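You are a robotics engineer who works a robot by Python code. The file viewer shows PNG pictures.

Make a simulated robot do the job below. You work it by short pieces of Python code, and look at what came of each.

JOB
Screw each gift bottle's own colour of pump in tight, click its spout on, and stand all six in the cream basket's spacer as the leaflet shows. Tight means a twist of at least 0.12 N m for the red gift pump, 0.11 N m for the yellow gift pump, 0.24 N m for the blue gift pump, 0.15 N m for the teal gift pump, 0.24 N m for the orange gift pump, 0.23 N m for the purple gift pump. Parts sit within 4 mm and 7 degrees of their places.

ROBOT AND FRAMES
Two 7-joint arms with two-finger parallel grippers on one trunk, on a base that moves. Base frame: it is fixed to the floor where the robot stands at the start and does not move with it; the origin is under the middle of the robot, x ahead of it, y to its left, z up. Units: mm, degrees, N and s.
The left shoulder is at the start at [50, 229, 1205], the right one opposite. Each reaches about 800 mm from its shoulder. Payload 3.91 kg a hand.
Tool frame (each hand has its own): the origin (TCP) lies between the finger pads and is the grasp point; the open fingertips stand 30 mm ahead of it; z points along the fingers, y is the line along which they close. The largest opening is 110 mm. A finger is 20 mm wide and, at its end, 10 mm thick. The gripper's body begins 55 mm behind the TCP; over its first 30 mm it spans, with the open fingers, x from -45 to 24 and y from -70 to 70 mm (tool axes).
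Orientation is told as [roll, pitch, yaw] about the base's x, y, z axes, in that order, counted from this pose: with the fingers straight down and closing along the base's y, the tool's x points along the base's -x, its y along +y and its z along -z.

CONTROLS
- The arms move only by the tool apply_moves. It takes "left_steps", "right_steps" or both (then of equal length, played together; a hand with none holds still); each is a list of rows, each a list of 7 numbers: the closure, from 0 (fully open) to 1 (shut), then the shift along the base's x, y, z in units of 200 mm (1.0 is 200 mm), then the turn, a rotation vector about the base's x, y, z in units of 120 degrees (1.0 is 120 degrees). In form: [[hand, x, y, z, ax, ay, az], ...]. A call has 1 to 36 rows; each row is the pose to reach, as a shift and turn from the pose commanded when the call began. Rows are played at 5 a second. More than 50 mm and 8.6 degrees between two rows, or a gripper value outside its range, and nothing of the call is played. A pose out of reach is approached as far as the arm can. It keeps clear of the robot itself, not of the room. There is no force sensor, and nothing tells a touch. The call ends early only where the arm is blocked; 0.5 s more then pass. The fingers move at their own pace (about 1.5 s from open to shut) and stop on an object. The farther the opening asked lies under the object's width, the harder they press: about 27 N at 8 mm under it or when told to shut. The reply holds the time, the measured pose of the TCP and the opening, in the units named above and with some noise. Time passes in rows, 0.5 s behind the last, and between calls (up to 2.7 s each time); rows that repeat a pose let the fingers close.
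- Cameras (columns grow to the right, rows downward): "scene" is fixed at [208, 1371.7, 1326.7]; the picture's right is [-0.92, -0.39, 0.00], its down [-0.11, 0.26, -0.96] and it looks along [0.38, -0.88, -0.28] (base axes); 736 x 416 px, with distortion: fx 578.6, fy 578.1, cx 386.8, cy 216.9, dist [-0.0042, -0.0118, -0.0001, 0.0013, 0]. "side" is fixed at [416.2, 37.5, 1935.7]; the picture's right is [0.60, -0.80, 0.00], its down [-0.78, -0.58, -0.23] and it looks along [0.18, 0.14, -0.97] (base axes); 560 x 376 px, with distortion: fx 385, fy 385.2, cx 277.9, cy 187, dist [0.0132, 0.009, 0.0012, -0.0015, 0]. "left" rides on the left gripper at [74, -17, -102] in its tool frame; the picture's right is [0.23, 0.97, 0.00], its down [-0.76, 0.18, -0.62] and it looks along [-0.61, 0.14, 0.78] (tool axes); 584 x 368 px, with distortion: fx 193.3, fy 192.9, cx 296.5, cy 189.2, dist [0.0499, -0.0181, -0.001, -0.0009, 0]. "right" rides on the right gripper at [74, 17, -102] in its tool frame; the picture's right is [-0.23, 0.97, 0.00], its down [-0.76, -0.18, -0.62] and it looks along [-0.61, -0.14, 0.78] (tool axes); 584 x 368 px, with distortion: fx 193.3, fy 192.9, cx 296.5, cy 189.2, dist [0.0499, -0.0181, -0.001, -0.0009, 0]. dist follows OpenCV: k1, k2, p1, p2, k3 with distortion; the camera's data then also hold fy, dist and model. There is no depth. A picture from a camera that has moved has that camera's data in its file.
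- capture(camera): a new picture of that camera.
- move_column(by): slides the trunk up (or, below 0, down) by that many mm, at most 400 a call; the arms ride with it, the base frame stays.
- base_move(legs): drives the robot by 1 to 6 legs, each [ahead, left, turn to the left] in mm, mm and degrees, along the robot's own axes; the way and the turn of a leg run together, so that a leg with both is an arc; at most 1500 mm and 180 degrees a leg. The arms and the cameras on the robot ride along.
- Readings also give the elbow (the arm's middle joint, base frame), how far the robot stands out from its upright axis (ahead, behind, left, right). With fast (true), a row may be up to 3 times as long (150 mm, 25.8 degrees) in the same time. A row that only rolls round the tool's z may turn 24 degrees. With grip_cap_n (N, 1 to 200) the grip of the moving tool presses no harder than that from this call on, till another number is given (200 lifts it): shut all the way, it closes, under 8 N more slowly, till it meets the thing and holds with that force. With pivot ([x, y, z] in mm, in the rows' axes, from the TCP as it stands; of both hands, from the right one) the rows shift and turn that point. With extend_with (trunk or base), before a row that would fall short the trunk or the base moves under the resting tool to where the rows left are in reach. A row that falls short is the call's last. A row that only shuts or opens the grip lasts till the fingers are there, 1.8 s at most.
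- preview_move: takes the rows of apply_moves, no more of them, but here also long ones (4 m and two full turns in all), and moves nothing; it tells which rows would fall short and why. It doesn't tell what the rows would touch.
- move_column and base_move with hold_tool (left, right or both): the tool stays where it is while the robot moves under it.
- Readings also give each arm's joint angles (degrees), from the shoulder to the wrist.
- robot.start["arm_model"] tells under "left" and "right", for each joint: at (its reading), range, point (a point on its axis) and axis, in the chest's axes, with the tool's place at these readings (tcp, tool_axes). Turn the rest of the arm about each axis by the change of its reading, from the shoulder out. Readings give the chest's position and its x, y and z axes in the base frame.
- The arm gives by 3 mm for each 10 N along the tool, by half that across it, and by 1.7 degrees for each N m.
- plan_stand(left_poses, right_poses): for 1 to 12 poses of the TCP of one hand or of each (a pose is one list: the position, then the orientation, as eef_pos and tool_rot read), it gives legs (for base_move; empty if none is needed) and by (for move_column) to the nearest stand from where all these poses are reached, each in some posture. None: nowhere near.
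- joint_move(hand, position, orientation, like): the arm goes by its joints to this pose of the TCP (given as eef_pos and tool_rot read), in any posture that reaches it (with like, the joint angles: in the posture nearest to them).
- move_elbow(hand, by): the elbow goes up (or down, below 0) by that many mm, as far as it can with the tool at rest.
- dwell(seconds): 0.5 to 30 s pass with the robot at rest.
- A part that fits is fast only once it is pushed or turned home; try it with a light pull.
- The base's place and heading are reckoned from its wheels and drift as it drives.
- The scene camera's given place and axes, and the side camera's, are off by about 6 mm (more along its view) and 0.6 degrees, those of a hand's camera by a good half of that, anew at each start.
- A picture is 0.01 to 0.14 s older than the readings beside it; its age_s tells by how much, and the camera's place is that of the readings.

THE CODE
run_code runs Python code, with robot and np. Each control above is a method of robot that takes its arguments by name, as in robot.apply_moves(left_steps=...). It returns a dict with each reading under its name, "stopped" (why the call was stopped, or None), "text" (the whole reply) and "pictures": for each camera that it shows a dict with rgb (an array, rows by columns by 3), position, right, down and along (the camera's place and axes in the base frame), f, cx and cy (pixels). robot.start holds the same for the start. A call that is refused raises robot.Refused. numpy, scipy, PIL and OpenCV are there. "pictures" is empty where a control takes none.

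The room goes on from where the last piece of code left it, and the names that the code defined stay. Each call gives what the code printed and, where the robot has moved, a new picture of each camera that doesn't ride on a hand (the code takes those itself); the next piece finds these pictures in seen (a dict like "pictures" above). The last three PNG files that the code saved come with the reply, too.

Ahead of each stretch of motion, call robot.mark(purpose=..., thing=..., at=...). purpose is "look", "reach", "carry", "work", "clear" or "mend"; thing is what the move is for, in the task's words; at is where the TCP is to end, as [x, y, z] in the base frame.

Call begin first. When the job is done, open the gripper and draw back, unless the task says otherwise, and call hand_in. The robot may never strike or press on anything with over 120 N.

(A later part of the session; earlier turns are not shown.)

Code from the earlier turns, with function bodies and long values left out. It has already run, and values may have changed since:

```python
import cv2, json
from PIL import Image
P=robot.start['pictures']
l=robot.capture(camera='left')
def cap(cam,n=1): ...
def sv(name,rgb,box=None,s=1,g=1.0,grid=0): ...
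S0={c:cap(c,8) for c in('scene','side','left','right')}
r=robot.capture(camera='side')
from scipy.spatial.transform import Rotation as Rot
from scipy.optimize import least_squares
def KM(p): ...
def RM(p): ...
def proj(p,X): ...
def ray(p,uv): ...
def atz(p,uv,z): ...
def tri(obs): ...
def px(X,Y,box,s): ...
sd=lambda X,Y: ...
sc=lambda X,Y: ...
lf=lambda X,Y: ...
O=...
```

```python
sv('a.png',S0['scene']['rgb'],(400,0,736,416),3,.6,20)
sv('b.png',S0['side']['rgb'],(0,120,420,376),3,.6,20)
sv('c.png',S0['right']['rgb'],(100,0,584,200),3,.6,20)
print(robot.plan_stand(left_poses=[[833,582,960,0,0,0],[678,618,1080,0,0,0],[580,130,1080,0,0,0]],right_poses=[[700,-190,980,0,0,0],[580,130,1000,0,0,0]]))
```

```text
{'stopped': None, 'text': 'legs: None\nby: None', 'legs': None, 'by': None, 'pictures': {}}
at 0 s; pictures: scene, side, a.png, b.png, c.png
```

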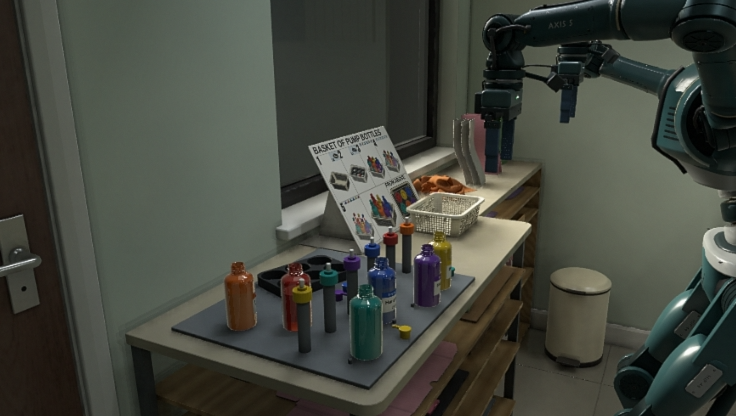

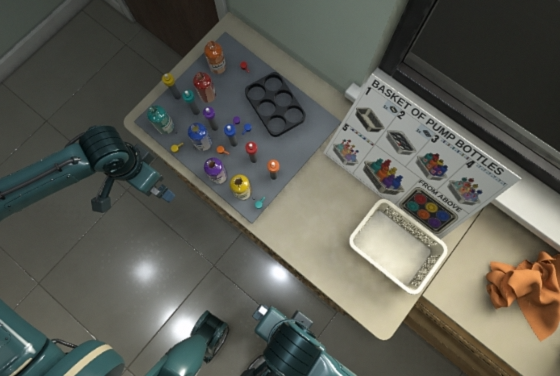

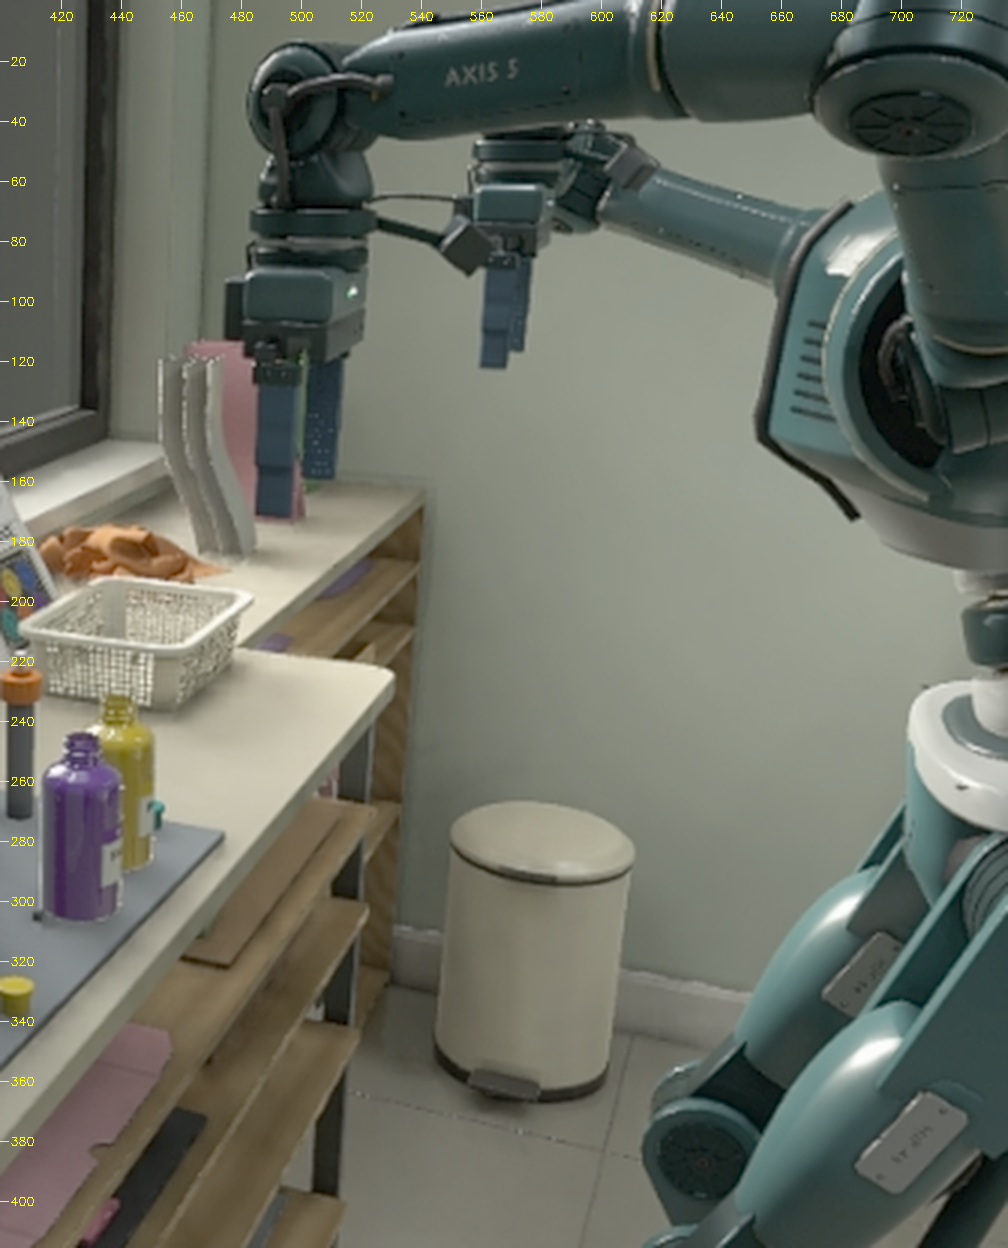

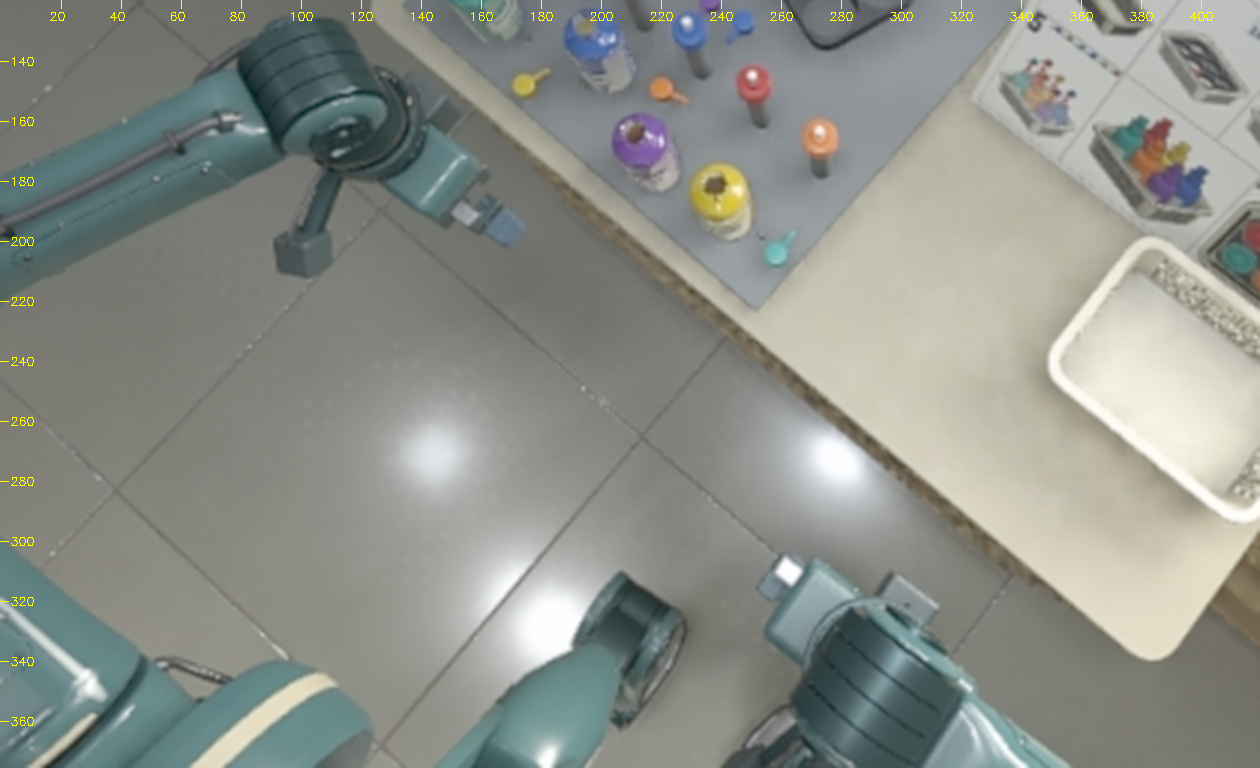

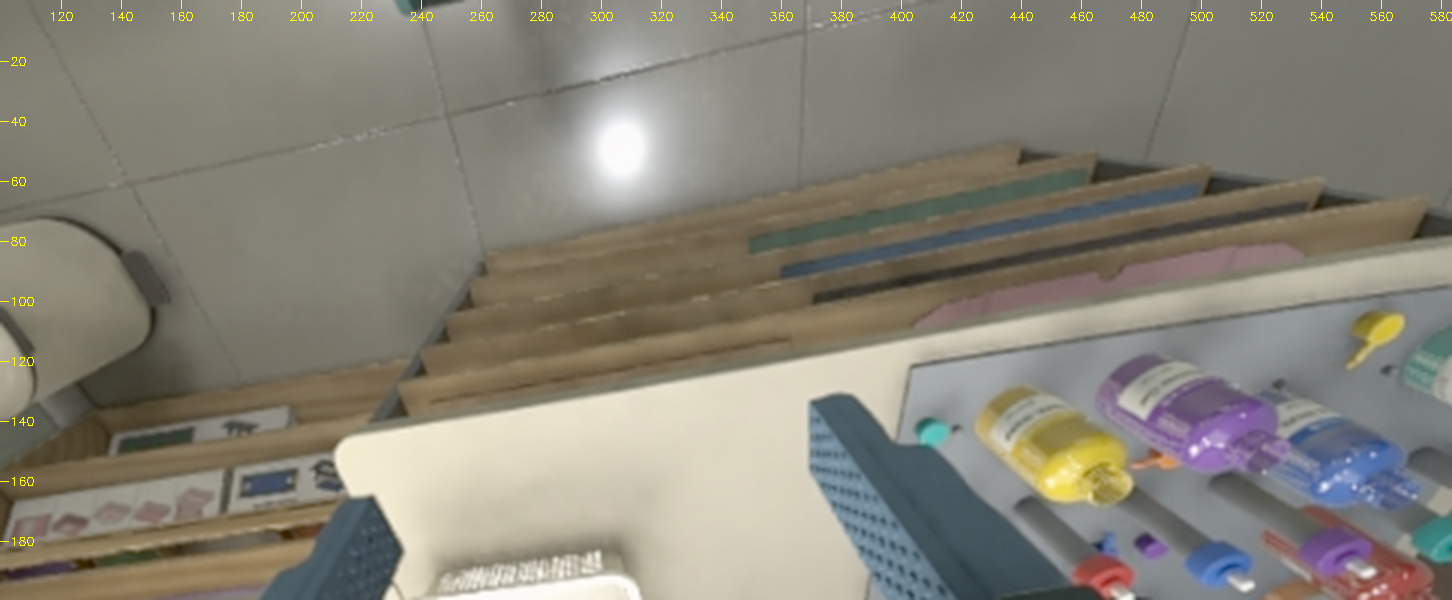

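```python
print('knee',tri([(S0['side'],(204,333)),(S0['scene'],(634,387))]))
for z in (300,400,450,500): print(z,atz(S0['side'],(228,327),z),atz(S0['side'],(207,310),z))
print('table edge',[atz(S0['side'],uv,829) for uv in [(125,128),(240,231),(375,337),(395,333),(445,271),(227,12)]])
print('shelf top left corner',tri([(S0['left'],(385,133)),(S0['right'],(575,66))]))
print('shelf 2',tri([(S0['left'],(373.5,120)),(S0['right'],(541,59))]))
print('shelf 3',tri([(S0['left'],(362,107)),(S0['right'],(503,55))]))
print('shelf 4',tri([(S0['left'],(351,96)),(S0['right'],(464.5,50))]))
for z in (833,855):
    print('spacer holes',z,[atz(S0['side'],sd(*q),z) for q in [(820,430),(921,377),(982,470),(880,524),(940,621),(1044,564)]])
sv('a.png',S0['left']['rgb'],(150,0,450,160),4,.6,20)
sv('b.png',S0['scene']['rgb'],(395,180,500,245),12,1,10)
sv('c.png',S0['right']['rgb'],(215,165,335,240),10,1,10)
```

```text
knee (array([141.2, 127.3, 607.1]), array([ 1.1, -1.6,  1.4, -0.1]))
300 [144.6  84.8 300. ] [145.1 193.4 300. ]
400 [161.2  81.9 400. ] [161.6 183.8 400. ]
450 [169.5  80.4 450. ] [169.9 179.1 450. ]
500 [177.8  79.  500. ] [178.2 174.3 500. ]
table edge [array([497.1, 678.1, 829. ]), array([456.9, 203.1, 829. ]), array([ 448.5, -264.9,  829. ]), array([ 489.3, -302.6,  829. ]), array([ 711. , -327.2,  829. ]), array([1002.8,  680.6,  829. ])]
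shelf top left corner (array([511.7, 682.8, 686.9]), array([ 0.1, -0.2,  0. ,  0.2]))
shelf 2 (array([506.7, 674.1, 592.5]), array([ 0.1, -0.2,  0. ,  0.2]))
shelf 3 (array([506.7, 669.5, 455.7]), array([-0.2,  0.4, -0. , -0.4]))
shelf 4 (array([510.8, 676.7, 242.5]), array([ 0.3, -0.6,  0.1,  0.6]))
spacer holes 833 [array([832. , 429.6, 833. ]), array([887.6, 405.4, 833. ]), array([864. , 348.4, 833. ]), array([808.3, 372.8, 833. ]), array([783.8, 316.1, 833. ]), array([840.8, 291.8, 833. ])]
spacer holes 855 [array([823.7, 421.8, 855. ]), array([878.2, 398.1, 855. ]), array([855.1, 342.2, 855. ]), array([800.5, 366.1, 855. ]), array([776.5, 310.5, 855. ]), array([832.3, 286.7, 855. ])]
at 0 s; pictures: a.png, b.png, c.png
```

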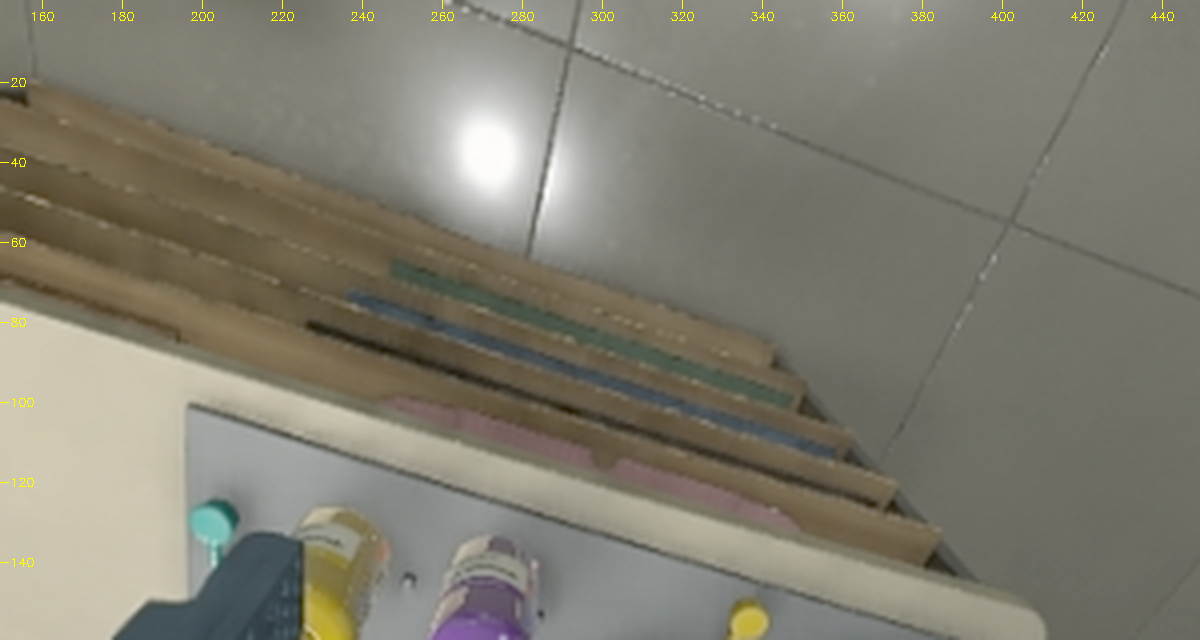

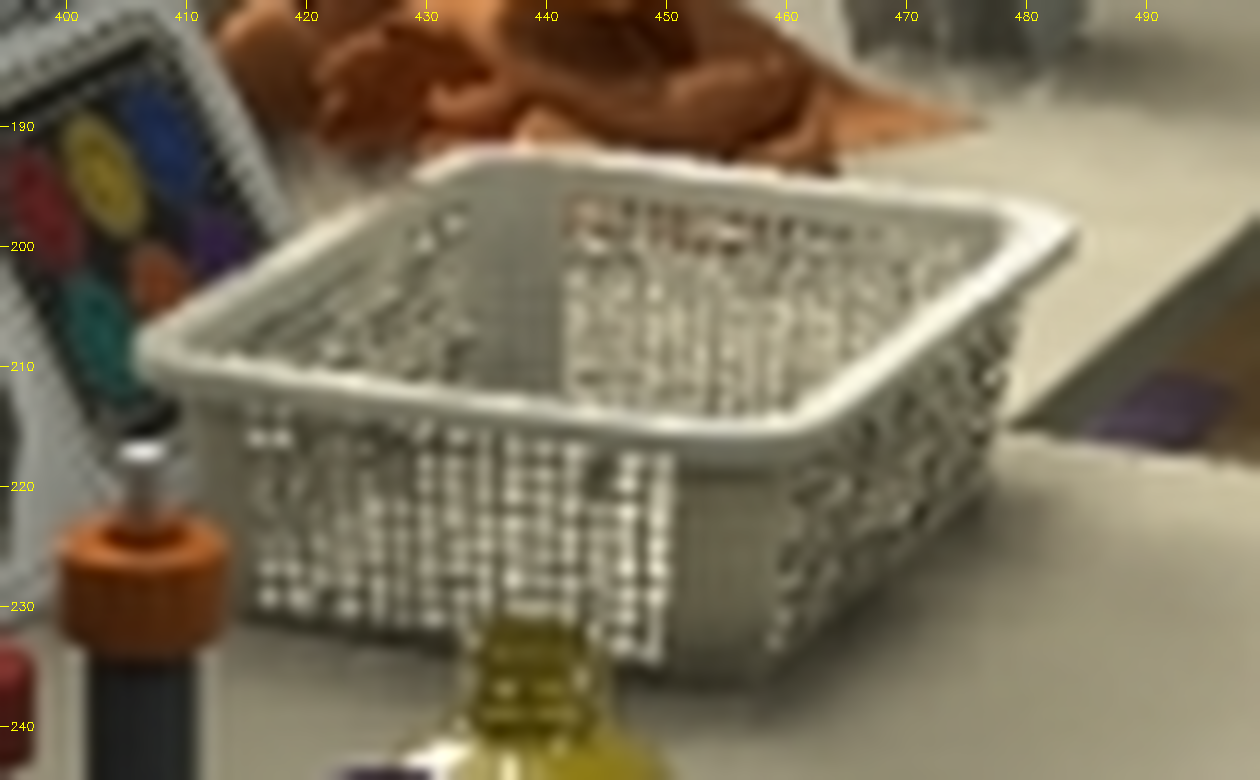

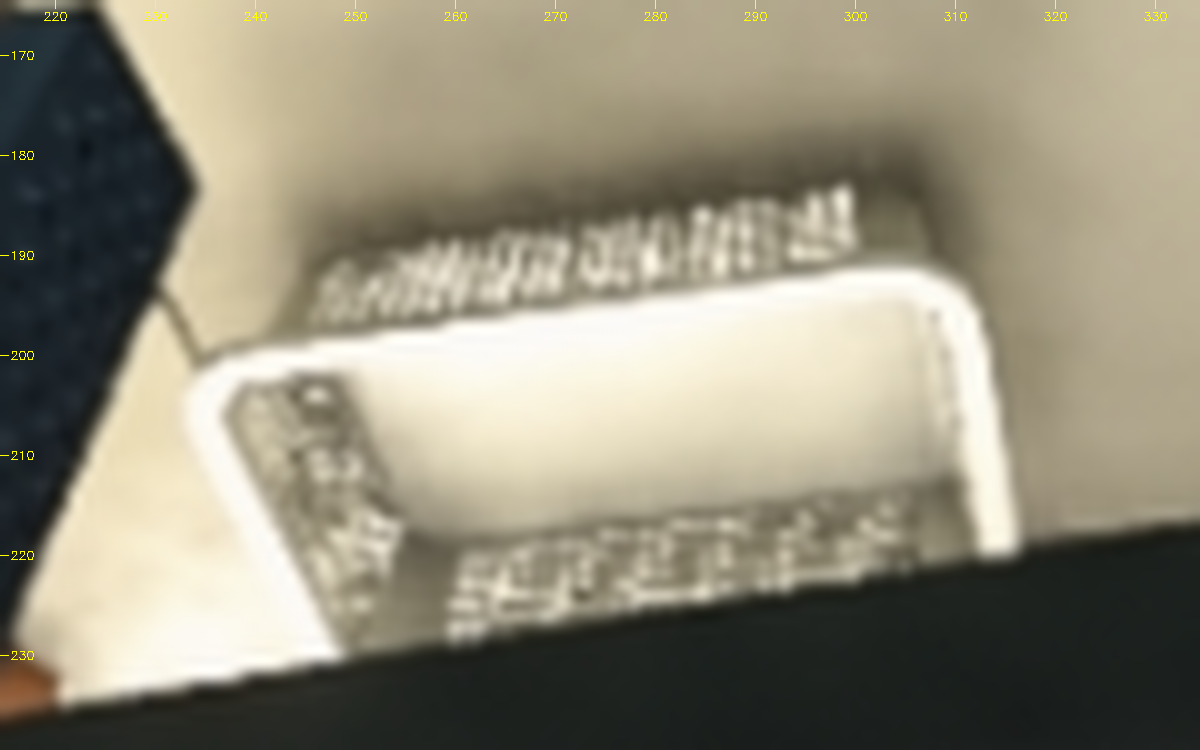

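```python
AM=robot.start['arm_model']
R0=np.diag([-1.,1,-1])
def rpy2R(r): return Rot.from_euler('xyz',r,degrees=True).as_matrix()@R0
def R2rpy(R): return Rot.from_matrix(R@R0.T).as_euler('xyz',degrees=True)
def rv(v): return Rot.from_rotvec(np.radians(v)).as_matrix()
def Rz(a): return rv([0,0,a])
def fk(h,q,full=False):
    m=AM[h]; R=np.eye(3); t=np.zeros(3); pts=[]
    for i in range(7):
        a=np.array(m['axis'][i]); a=a/np.linalg.norm(a); p=np.array(m['point'][i]); th=np.radians(q[i]-m['at'][i])
        Ri=cv2.Rodrigues(a*th)[0]; pts.append(R@p+t)
        t=R@(p-Ri@p)+t; R=R@Ri
    P=R@np.array(m['tcp'])+t; RR=R@np.array(m['tool_axes']).T
    return (P,RR,pts) if full else (P,RR)
def ik(h,P,R,q0,w=0.0):
    rg=np.array(AM[h]['range'])
    def f(q):
        p,r=fk(h,q); return np.r_[p-P,200*cv2.Rodrigues(r@R.T)[0].ravel(),w*(q-q0)]
    s=least_squares(f,np.clip(q0,rg[:,0]+3.1,rg[:,1]-3.1),bounds=(rg[:,0]+3,rg[:,1]-3),max_nfev=60)
    return s.x,np.linalg.norm(s.fun[:6])
for h in('left','right'):
    q=np.array(AM[h]['at'])
    for e in (2,10,20,30,40):
        q2=q.copy(); q2[3]=e; _,_,pts=fk(h,q2,True); print(h,e,np.linalg.norm(pts[5]-pts[1]))
print('spouts',{k:atz(S0['side'],sd(*v),850) for k,v in dict(r=(742,270),b=(766,642),p=(699,599),o=(602,776),t=(831,1109),y=(327,770)).items()})
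bs=lambda X,Y:px(X,Y,(335,180),9)
for z in (890,900,910):
    print(z,[atz(S0['side'],bs(*q),z) for q in [(435,170),(128,545),(715,1030),(1012,630)]])
print('basket corners',tri([(S0['side'],bs(140,545)),(S0['scene'],px(770,415,(395,180),12)),(S0['right'],px(945,290,(215,165),10))]),tri([(S0['side'],bs(715,1015)),(S0['scene'],px(1050,218,(395,180),12)),(S0['right'],px(205,385,(215,165),10))]))
for i in range(3):
    p=robot.capture(camera='left')['pictures']['left']; print(p['position'].tolist(),p['right'].tolist(),p['along'].tolist())
print(robot.preview_move(left_steps=[[0,0.5,-1.5,-0.5,0,0,0]])['text'])
```

```text
left 2 610.6013612200147
left 10 611.166373214323
left 20 607.6876523582762
left 30 599.5853301260403
left 40 586.9211224866956
right 2 610.5722482400199
right 10 611.1316800177264
right 20 607.6462237807215
right 30 599.5374804801168
right 40 586.8672149588671
spouts {'r': array([873.7, 511.2, 850. ]), 'b': array([717.1, 375.1, 850. ]), 'p': array([715.4, 416.3, 850. ]), 'o': array([612.9, 397.1, 850. ]), 't': array([547. , 205.1, 850. ]), 'y': array([534.6, 507.9, 850. ])}
890 [array([761.6, -68.8, 890. ]), array([610.1, -57.2, 890. ]), array([ 595.8, -272.4,  890. ]), array([ 746.4, -282.7,  890. ])]
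900 [array([758.3, -67.8, 900. ]), array([608.3, -56.3, 900. ]), array([ 594.1, -269.4,  900. ]), array([ 743.2, -279.6,  900. ])]
910 [array([755. , -66.7, 910. ]), array([606.4, -55.4, 910. ]), array([ 592.4, -266.4,  910. ]), array([ 740.1, -276.5,  910. ])]
basket corners (array([608.2, -59.4, 899.4]), array([-0.4,  0.7,  0.4,  1. ,  0.2,  1.7])) (array([ 597.1, -267.4,  895.8]), array([-0.6,  0.2,  0.4,  1. , -0.3,  1.5]))
[344.3, 368.6, 1255.9] [-0.2299, 0.9732, -0.0007] [0.6066, 0.1427, -0.7821]
[344.3, 368.6, 1255.9] [-0.2299, 0.9732, -0.0007] [0.6066, 0.1427, -0.7821]
[344.3, 368.6, 1255.9] [-0.2299, 0.9732, -0.0007] [0.6066, 0.1427, -0.7821]
left hand would fall short: row 1 (row 1: joint 1, 2 at its end (1 is at the shoulder); short by 80.0 mm and 0.0 degrees; another posture of the arm reaches the last pose; with extend_with the robot looks for a place from which the rows are in reach)
at 0 s; pictures: scene, side
```

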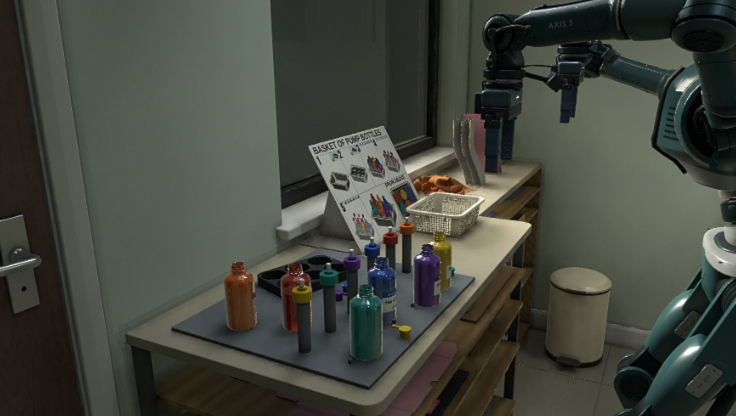

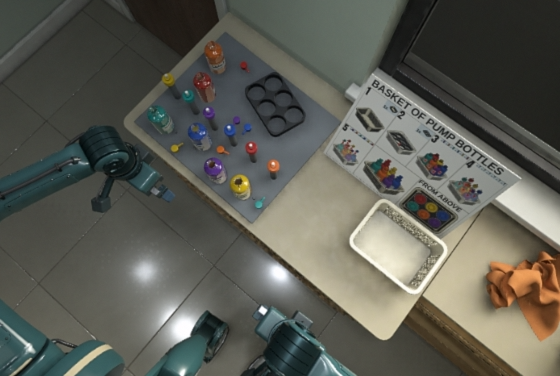

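```python
def Rtool(yaw,tilt=0):
    # fingers down at tilt 0; tilt>0 swings the fingers forward (toward yaw direction), camera ends up on top at 90
    return Rz(yaw)@rv([0,-tilt,0])@R0
def tochest(st,P,R): return Rz(-st[2])@(np.array(P,float)-[st[0],st[1],st[3]]),Rz(-st[2])@R
qR0=np.array(AM['right']['at'])
P,R=fk('right',qR0); 
best=[]
for s3 in(1,-1):
  for s5 in(1,-1):
    for s6 in(1,-1):
        q=np.array([105,21,74*s3,106,69*s5,106*s6,0]); p,r,pts=fk('left',q,True); print(q,p,r[:,2],pts[3])
```

```text
[105  21  74 106  69 106   0] [155.5 564.2 -71.4] [ 0.1 -0.2 -1. ] [321.5 358.1  78.4]
[ 105   21   74  106   69 -106    0] [202.1 553.8 290.8] [ 0.3 -0.2  0.9] [321.5 358.1  78.4]
[105  21  74 106 -69 106   0] [103.2 476.5 254.1] [-0.2 -0.6  0.7] [321.5 358.1  78.4]
[ 105   21   74  106  -69 -106    0] [254.5 641.6 -34.5] [ 0.6  0.2 -0.8] [321.5 358.1  78.4]
[105  21 -74 106  69 106   0] [234.  123.4 289.1] [-0.6  0.5  0.6] [334.8 322.1  82.1]
[ 105   21  -74  106   69 -106    0] [474.3  48.5  24.4] [ 0.6  0.1 -0.8] [334.8 322.1  82.1]
[105  21 -74 106 -69 106   0] [351.5  35.6 -18.9] [-0.  0. -1.] [334.8 322.1  82.1]
[ 105   21  -74  106  -69 -106    0] [357.  136.2 332.2] [0.  0.5 0.8] [334.8 322.1  82.1]
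at 0 s; pictures: none, as the robot has not moved
```

```python
def ik2(h,P,R,q0,it=40,pull=None):
    # damped LS with null-space pull toward joint mid-range
    rg=np.array(AM[h]['range'],float); q=np.array(q0,float); m=AM[h]
    for k in range(it):
        Rr=np.eye(3); t=np.zeros(3); ax=[];pt=[]
        for i in range(7):
            a=np.array(m['axis'][i]); a=a/np.linalg.norm(a); p=np.array(m['point'][i])
            ax.append(Rr@a); pt.append(Rr@p+t); Ri=cv2.Rodrigues(a*np.radians(q[i]-m['at'][i]))[0]; t=Rr@(p-Ri@p)+t; Rr=Rr@Ri
        p=Rr@np.array(m['tcp'])+t; r=Rr@np.array(m['tool_axes']).T
        e=np.r_[P-p,200*cv2.Rodrigues(R@r.T)[0].ravel()]
        J=np.array([np.r_[np.cross(a,p-o),200*a] for a,o in zip(ax,pt)]).T
        Ji=J.T@np.linalg.inv(J@J.T+100*np.eye(6))
        d=np.minimum(q-rg[:,0],rg[:,1]-q); g=np.where(q-rg[:,0]<rg[:,1]-q,1,-1)*np.clip(30-d,0,30)*0.2; g[3]=0
        dq=np.degrees(Ji@e)+(np.eye(7)-np.linalg.pinv(J)@J)@g*(k<it-6)
        dq*=min(1,20/max(1e-9,abs(dq).max())); q=np.clip(q+dq,rg[:,0]+1,rg[:,1]-1)
    return q,np.linalg.norm(e),pt[3]
seed=np.array([95,20,-74,80,-69,95,-89.])
KL={'stationHi':([556,270,1090],0,0),'station':([556,270,975],0,0),'pumpO':([646,224,1060],0,0),'pumpY':([678,618,1060],0,0),'spT':([547,205,865],0,0),'spY':([535,508,865],0,0),'spR':([874,511,865],0,0),'botO':([833,582,965],0,0),'botOhi':([833,582,1110],0,0)}
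KR={'side':([556,270,890],35,85),'sideP':([550,362,890],40,85),'sideB':([603,459,890],40,85),'sideT':([578,585,890],50,85),'top':([556,270,975],0,0),'topP':([550,362,975],0,0),'bask':([700,-232,975],0,0),'baskHi':([700,-232,1090],0,0),'spacer':([828,355,865],0,0),'spacer2':([788,338,865],0,0),'spacerB':([675,-168,865],0,0)}
for st in [(225,290,-4.8,1205),(228,330,-4.8,1205),(228,330,-4.8,1160)]:
    print('STAND',st)
    for h,K in(('left',KL),('right',KR)):
        for k,(P,y,t) in K.items():
            q,e,el=ik2(h,*tochest(st,P,Rtool(y,t)),seed); print(' ',h,k,q.round(0),round(e,1),el.round(0))
```

```text
STAND (225, 290, -4.8, 1205)
  left stationHi [107.  18. -92. 114. -74.  87. -80.] 0.0 [338. 308.  87.]
  left station [ 88.  18. -96. 115. -95.  85. -78.] 0.0 [350. 307. -13.]
  left pumpO [101.  10. -95.  90. -79.  87. -95.] 0.0 [354. 261.  58.]
  left pumpY [  97.   72.  -90.  106.  -86.   96. -141.] 0.0 [166. 517.  14.]
  left spT [  75.    5. -103.   99. -107.   79.  -77.] 0.0 [349. 235. -85.]
  left spY [  65.   67.  -98.  132. -119.   75. -105.] 0.0 [176. 506. -61.]
  left spR [  75.   19.  -89.   30.  -94.   76. -164.] 0.0 [339. 313. -76.]
  left botO [  84.   42.  -88.   61.  -93.   86. -156.] 0.0 [292. 421. -26.]
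  left botOhi [ 105.   40.  -99.   59.  -81.   96. -157.] 0.0 [292. 415.  60.]
  right side [  94.  -22. -146.  123. -163.  111.   -6.] 127.0 [ 334. -102.    1.]
  right sideP [  91.  -22. -146.  114. -163.  105.  -15.] 146.7 [ 333. -102.  -13.]
  right sideB [  88.  -22. -146.   96. -163.   89.  -24.] 186.1 [ 333. -102.  -26.]
  right sideT [  82.  -22. -146.   86. -163.   81.  -31.] 306.2 [ 328. -102.  -56.]
  right top [ 88.  15. -95. 113. -94.  85. -87.] 0.0 [ 354. -291.  -14.]
  right topP [ 87.  -2. -95.  99. -93.  86. -83.] 0.0 [ 359. -198.  -16.]
  right bask [  84.   61.  -88.   67.  -92.   86. -171.] 28.3 [ 217. -490.  -18.]
  right baskHi [ 102.   60.  -95.   65.  -87.   98. -171.] 30.1 [ 219. -487.   34.]
  right spacer [  74.  -22.  -95.    3.  -94.   75. -150.] 87.1 [ 335. -132.  -79.]
  right spacer2 [  74.  -22.  -94.   11.  -96.   76. -146.] 79.6 [318. -94. -80.]
  right spacerB [  71.   61.  -90.   78.  -96.   72. -166.] 0.0 [ 210. -489.  -55.]
STAND (228, 330, -4.8, 1205)
  left stationHi [107.  11. -92. 108. -74.  86. -79.] 0.0 [345. 268.  88.]
  left station [ 88.  11. -96. 109. -94.  85. -76.] 0.0 [358. 266. -13.]
  left pumpO [101.   2. -95.  83. -79.  87. -95.] 0.0 [355. 222.  57.]
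  left pumpY [  99.   67.  -92.  109.  -85.   94. -134.] 0.0 [187. 507.  20.]
  left spT [  73.   -2. -101.   91. -108.   81.  -78.] 0.0 [344. 197. -95.]
  left spY [  67.   59. -100.  132. -119.   77.  -97.] 0.0 [213. 483. -73.]
  left spR [  75.   16.  -90.   32.  -94.   76. -159.] 0.0 [344. 296. -76.]
  left botO [  84.   39.  -89.   64.  -93.   86. -150.] 0.0 [302. 409. -26.]
  left botOhi [ 105.   37. -100.   61.  -79.   95. -152.] 0.0 [300. 402.  64.]
  right side [  46.   50. -120.  143. -163.   77.  -88.] 385.9 [ 195. -456. -155.]
  right sideP [  92.  -22. -146.  119. -163.  108.  -10.] 141.0 [ 334. -102.   -5.]
  right sideB [  91.  -22. -146.  102. -163.   92.  -19.] 162.4 [ 333. -102.  -13.]
  right sideT [  85.  -22. -146.   92. -163.   84.  -28.] 272.7 [ 331. -102.  -42.]
  right top [ 88.  23. -95. 119. -95.  85. -89.] 0.0 [ 343. -332.  -14.]
  right topP [ 88.   5. -95. 107. -94.  85. -83.] 0.0 [ 360. -238.  -14.]
  right bask [  84.   61.  -88.   58.  -91.   86. -171.] 55.7 [ 219. -489.  -17.]
  right baskHi [ 102.   59.  -95.   57.  -88.   98. -171.] 58.0 [ 221. -486.   34.]
  right spacer [  75.  -14.  -95.   23.  -95.   75. -143.] 65.6 [319. -94. -78.]
  right spacer2 [  74.  -14.  -93.   29.  -98.   77. -140.] 0.0 [ 335. -135.  -80.]
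  right spacerB [  71.   62.  -90.   72.  -94.   71. -171.] 9.9 [ 204. -493.  -53.]
STAND (228, 330, -4.8, 1160)
  left stationHi [114.  11. -91. 105. -66.  87. -82.] 0.0 [331. 268. 126.]
  left station [ 95.  11. -94. 110. -86.  86. -77.] 0.0 [357. 267.  27.]
  left pumpO [108.   2. -95.  81. -72.  88. -97.] 0.0 [346. 219.  93.]
  left pumpY [ 108.   66.  -96.  107.  -80.   98. -134.] 0.0 [188. 504.  43.]
  left spT [  79.   -2.  -99.   95. -102.   83.  -77.] 0.0 [353. 199. -64.]
  left spY [  72.   60.  -96.  136. -112.   82.  -97.] 0.0 [211. 489. -55.]
  left spR [  80.   20.  -89.   39.  -94.   81. -156.] 0.0 [343. 315. -54.]
  left botO [  91.   40.  -92.   65.  -89.   89. -150.] 0.0 [302. 411.   2.]
  left botOhi [ 111.   35. -103.   57.  -75.   99. -154.] 0.0 [299. 391.  90.]
  right side [  86.   16. -146.  143. -163.  103.  -52.] 269.1 [ 343. -321.  -48.]
  right sideP [ 101.  -22. -146.  126. -163.  109.   -9.] 129.7 [ 331. -102.   39.]
  right sideB [ 100.  -22. -146.  109. -163.   92.  -19.] 156.8 [ 332. -102.   35.]
  right sideT [  96.  -22. -146.   99. -163.   85.  -27.] 271.3 [ 333. -102.   13.]
  right top [ 95.  23. -94. 119. -87.  86. -89.] 0.0 [ 342. -332.   25.]
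  right topP [ 95.   5. -94. 107. -86.  86. -83.] 0.0 [ 359. -238.   27.]
  right bask [  91.   61.  -91.   59.  -90.   90. -171.] 54.9 [ 218. -490.    3.]
  right baskHi [ 108.   57.  -98.   53.  -87.  102. -171.] 63.2 [ 226. -478.   56.]
  right spacer [  80.  -15.  -94.   23.  -93.   79. -144.] 65.7 [325. -94. -55.]
  right spacer2 [  79.  -10.  -93.   37.  -96.   81. -136.] 0.0 [ 346. -153.  -57.]
  right spacerB [  75.   64.  -87.   76.  -94.   78. -171.] 6.3 [ 197. -500.  -39.]
at 0 s; pictures: none, as the robot has not moved
```

```python
MOUNT={'left':(np.array([74.,-17,-102]),None),'right':(np.array([74.,17,-102]),None)}
for h in('left','right'):
    p=S0[h]; Rt=rpy2R(robot.start[h+'_tool_rot']); Pt=np.array(robot.start[h+'_eef_pos'])
    print(h,Rt.T@(p['position']-Pt)); print(np.round(RM(p)@Rt,4).tolist())
def drawpts(im,p,X,box,s,col=(255,0,0),line=False,r=2):
    uv=proj(p,X); q=((uv-np.array(box[:2])+.5)*s-.5)
    if line: cv2.polylines(im,[np.round(q*16).astype(np.int32)],False,col,1,cv2.LINE_AA,4)
    else:
        for a in q: cv2.circle(im,tuple(np.round(a*16).astype(int).tolist()),r*16,col,-1,cv2.LINE_AA,4)
def boxedges(lo,hi):
    c=[np.array([[lo,hi][i][0],[lo,hi][j][1],[lo,hi][k][2]],float) for i in(0,1) for j in(0,1) for k in(0,1)]
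    return [(c[a],c[b]) for a in range(8) for b in range(a) if bin(a^b).count('1')==1]
Rt=rpy2R(robot.start['left_tool_rot']); Pt=np.array(robot.start['left_eef_pos'])
ims=[]
for cam,box,s in(('scene',(455,10,595,185),6),('side',(80,120,190,220),10)):
    im=sv(None,S0[cam]['rgb'],box,s,.5,10)
    for lo,hi in(([-45,-70,-85],[24,70,-55]),([-10,55,-55],[10,65,30]),([-10,-65,-55],[10,-55,30])):
        for a,b in boxedges(lo,hi): drawpts(im,S0[cam],[Pt+Rt@a,Pt+Rt@b],box,s,(255,255,0),True)
    drawpts(im,S0[cam],[S0['left']['position']],box,s)
    Image.fromarray(im).save(cam+'.png')
sv('c.png',S0['left']['rgb'],(80,110,500,330),3,.6,20)
```

```text
left [  72.2  -17.7 -101.7]
[[0.2265, 0.974, 0.002], [-0.7627, 0.1787, -0.6215], [-0.6057, 0.1392, 0.7834]]
right [  73.8   18.2 -102.5]
[[-0.2272, 0.9738, 0.0004], [-0.7618, -0.1775, -0.623], [-0.6066, -0.1418, 0.7822]]
at 0 s; pictures: scene.png, side.png, c.png
```

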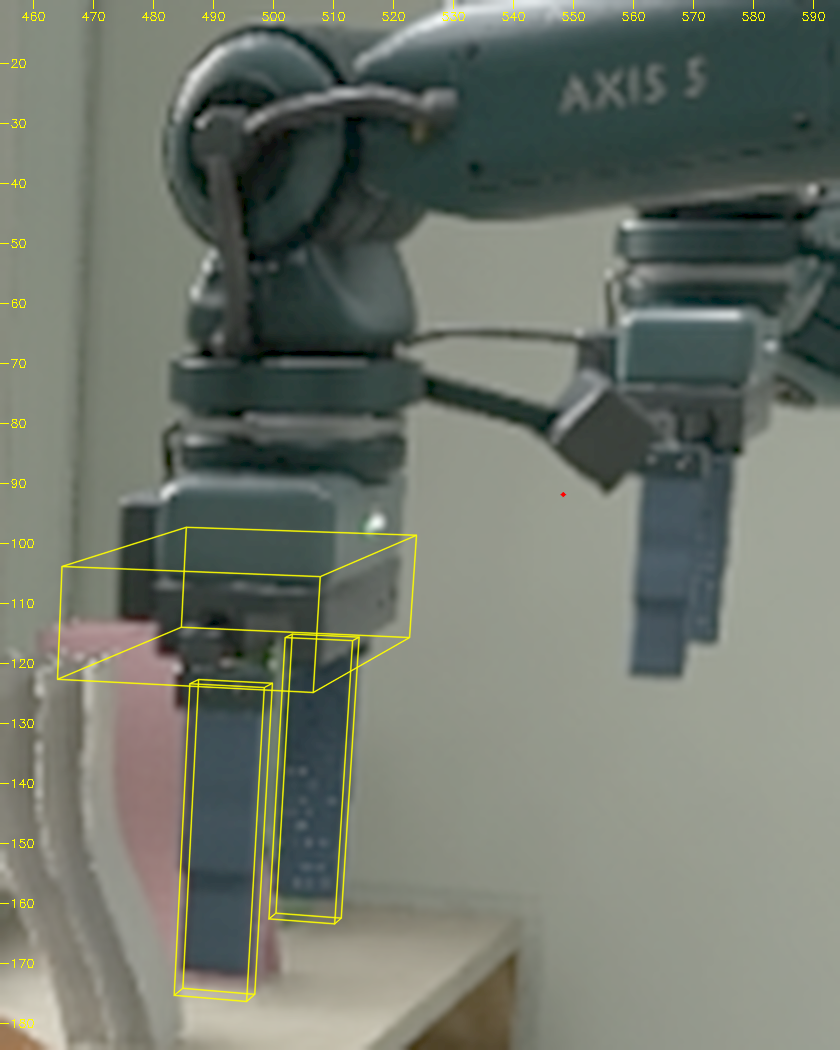

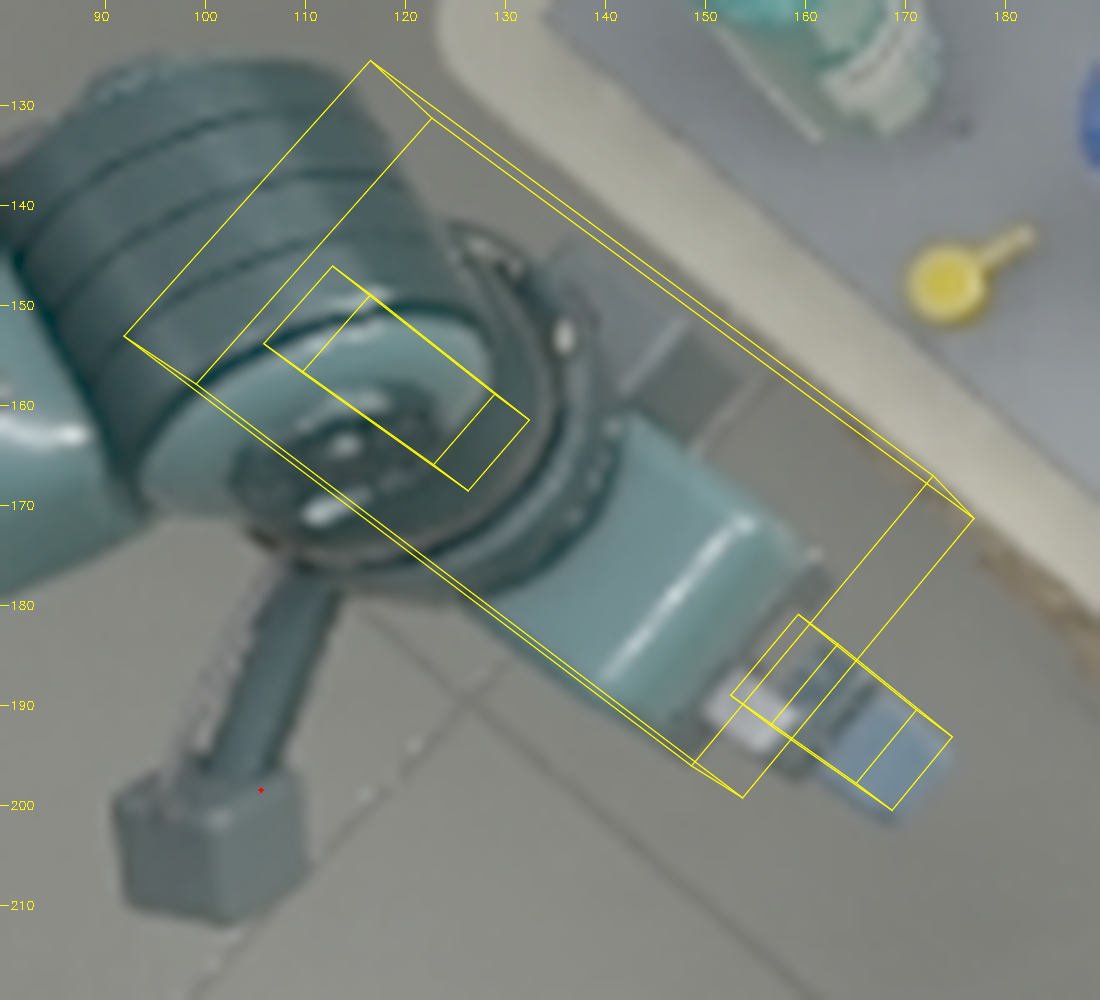

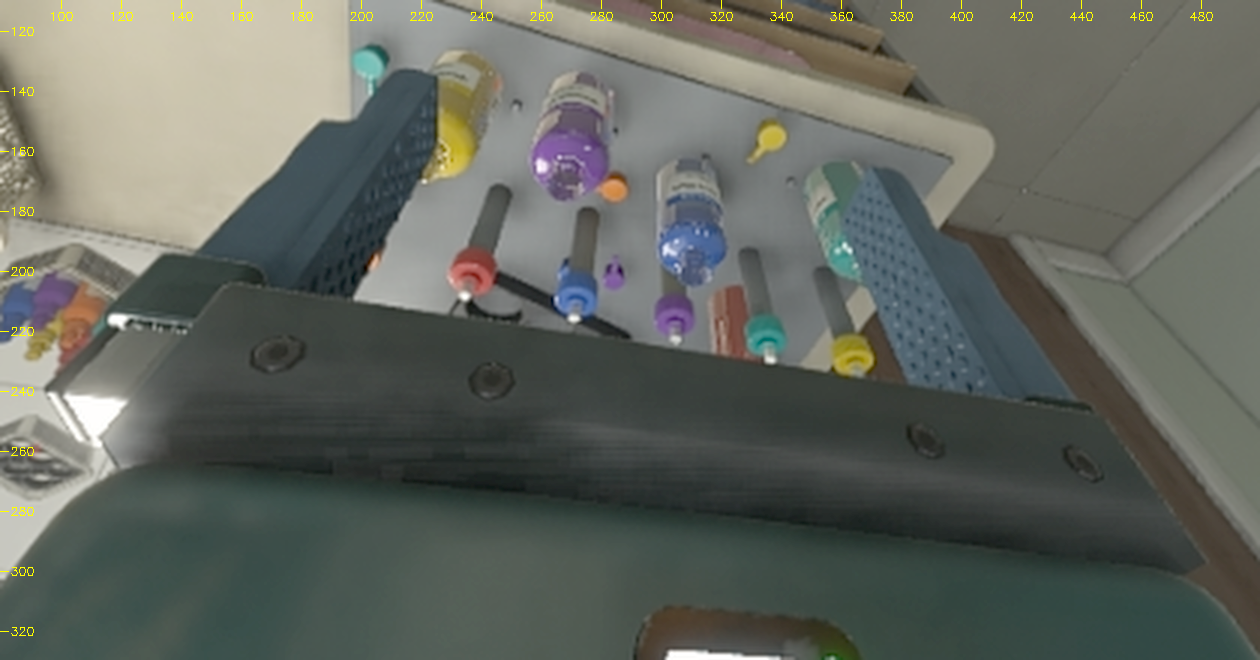

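```python
def nomcam(h):
    s=1 if h=='left' else -1
    t=np.array([74.,-17*s,-102]); al=np.array([-0.6063,0.1406*s,0.7827]); al/=np.linalg.norm(al)
    ri=np.array([0.2268*s,0.974,0.0]); ri-=al*(ri@al); ri/=np.linalg.norm(ri); dn=np.cross(al,ri)
    p={k:S0[h][k] for k in('f','fy','cx','cy','dist')}; p.update(position=t,right=ri,down=dn,along=al); return p
def atx(p,uv,x,ax=0):
    d=ray(p,uv); return p['position']+d*(x-p['position'][ax])/d[ax]
nl=nomcam('left'); g=lambda X,Y:px(X,Y,(80,110),3)
for n,q,x in[('rail L',(230,283),24),('rail R',(1098,410),24),('rail L2',(103,440),24),('rail R2',(1205,565),24),('tipLin',(435,73),10),('tipLout',(397,69),10),('stepL',(352,120),10),('stepL2',(322,121),10),('baseL',(196,256),10),('tipRin',(868,168),10),('tipRout',(893,171),10),('stepR',(935,230),10),('stepR2',(970,243),10),('baseR',(1070,401),10),('carr',(157,254),12)]:
    print(n,atx(nl,g(*q),x))
a=sv(None,S0['left']['rgb'],(170,120,250,215),8,.6,10); b=sv(None,S0['left']['rgb'],(345,150,425,245),8,.6,10)
c=sv(None,S0['right']['rgb'],(165,150,245,245),8,.6,10); d=sv(None,S0['right']['rgb'],(355,120,435,215),8,.6,10)
Image.fromarray(np.vstack([np.hstack([a,b]),np.hstack([c,d])])).save('a.png')
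```

```text
rail L [ 24.  -49.5 -57.4]
rail R [ 24.   53.6 -56.1]
rail L2 [ 24.  -49.2 -75.3]
rail R2 [ 24.   53.2 -74.9]
tipLin [ 10.  -53.1  27.5]
tipLout [ 10.  -60.7  25.3]
stepL [ 10.  -60.9   0.4]
stepL2 [ 10.  -65.2  -2. ]
baseL [ 10.  -64.8 -41.1]
tipRin [10.  54.8 25.8]
tipRout [10.  62.1 27. ]
stepR [10.  63.6  2.5]
stepR2 [10.  71.  -0.2]
baseR [ 10.   68.9 -42.3]
carr [ 12.  -67.4 -43.7]
at 0 s; pictures: a.png
```

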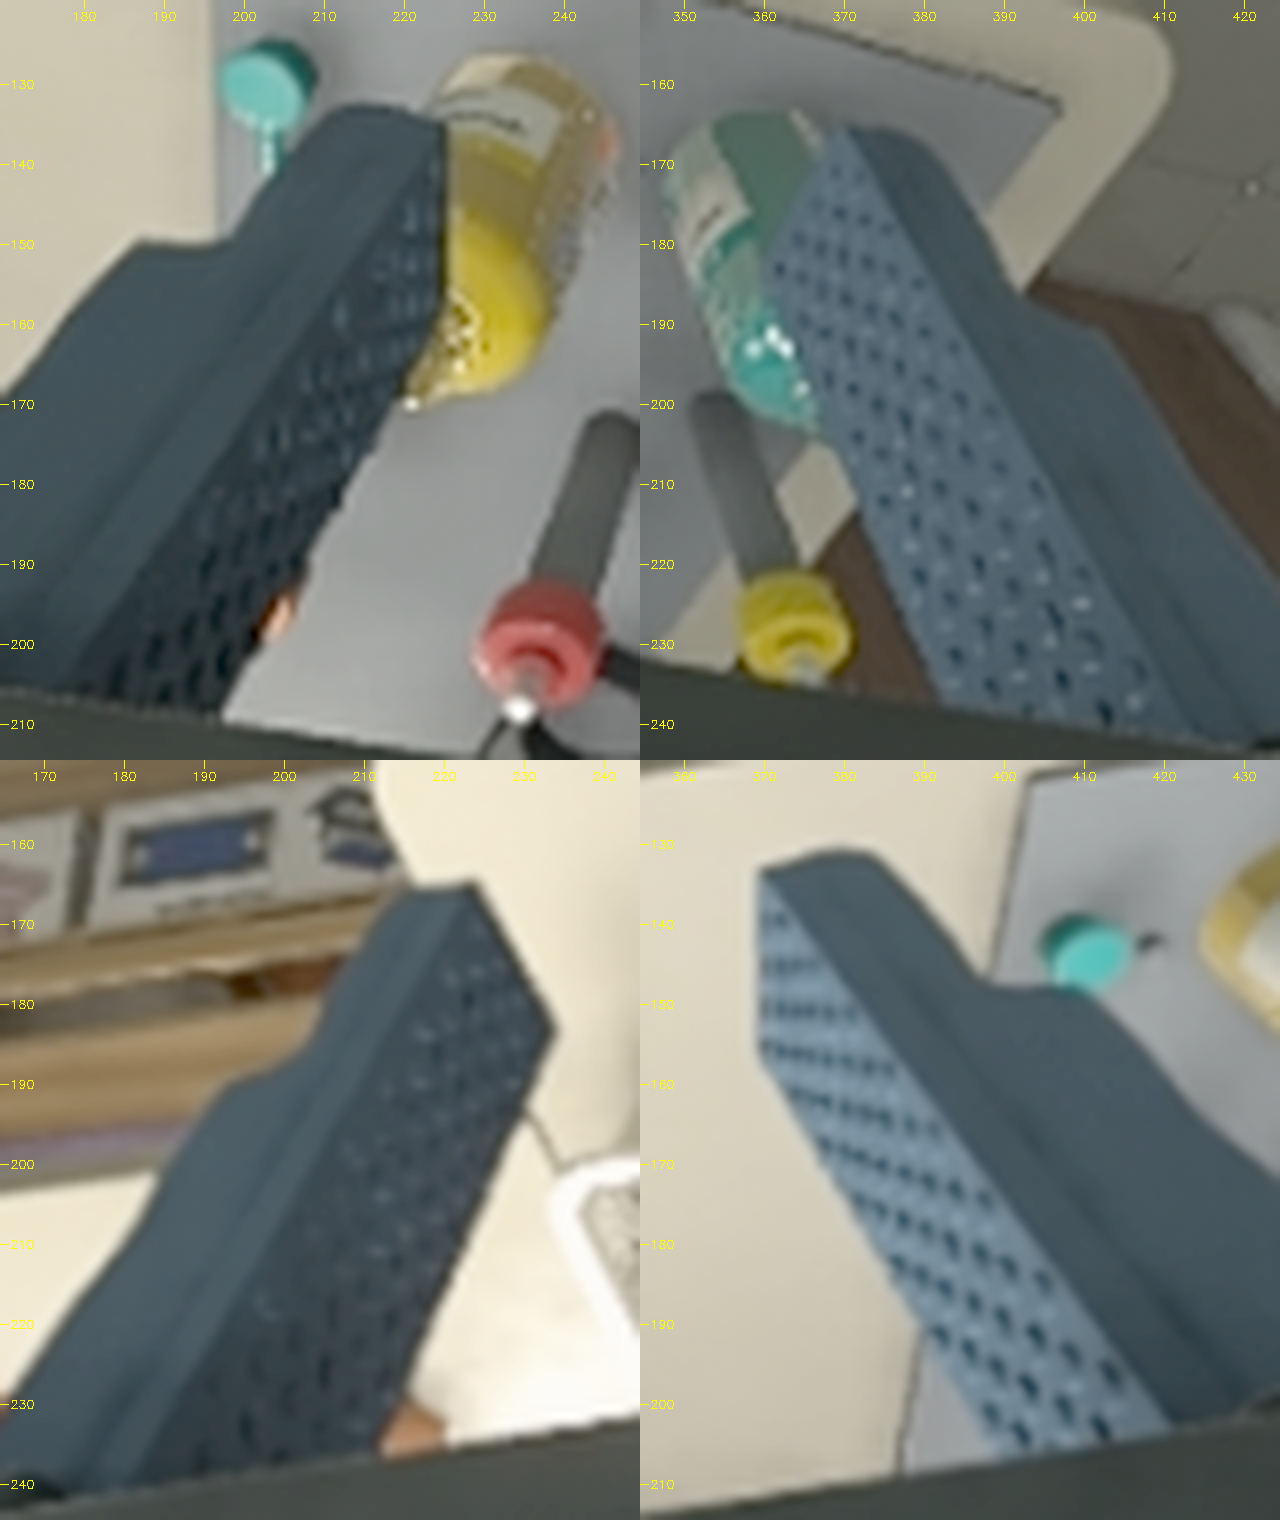

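```python
robot.mark(purpose='reach',thing='spacer',at=[572,276,1188])
r=robot.base_move(legs=[[238,329,-4.8]]) if False else None
# arc: own-axes way with the turn running together
th=np.radians(-4.8); A=np.array([[np.sin(th),np.cos(th)-1],[1-np.cos(th),np.sin(th)]])/th
leg=np.linalg.solve(A,[225,340]); print(leg)
r=robot.base_move(legs=[[float(leg[0]),float(leg[1]),-4.8]])
print(r['text']); LAST=r
S1={c:cap(c,6) for c in('scene','side','left','right')}
sv('a.png',np.vstack([S1['left']['rgb'],S1['right']['rgb']]),s=2,g=.8)
```

```text
[210.6 349.2]
clock: 7.2
left_eef_pos: [633.0, 649.9, 1154.7]
left_tool_rot: [-0.1, -0.1, -3.8]
left_grip_width: 110.0
left_joint angles: [-21.1, 124.1, 23.8, 100.2, 121.0, -83.6, 21.9]
left_elbow: [356.9, 762.4, 1366.2]
right_eef_pos: [539.6, 233.4, 1188.5]
right_tool_rot: [0.0, 0.0, -3.9]
right_grip_width: 110.2
right_joint angles: [105.4, 21.0, -73.8, 106.4, -69.3, 105.9, -89.5]
right_elbow: [505.1, -51.3, 1290.3]
trunk travel left (down, up): [-425.0, 78.0]
robot x, y, heading: [193.0, 292.6, -3.9]
stands out: [462.0, 295.0, 553.0, 383.0]
chest position: [192.0, 292.1, 1204.3]
chest axes: [[0.9977, -0.0671, 0.0], [0.0671, 0.9977, 0.0], [0.0, 0.0, 1.0]]
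stopped in leg 1: the robot was blocked (the scanner: something stands in the base's way); the commanded pose is now the measured one
at 7 s; pictures: scene, side, a.png
```

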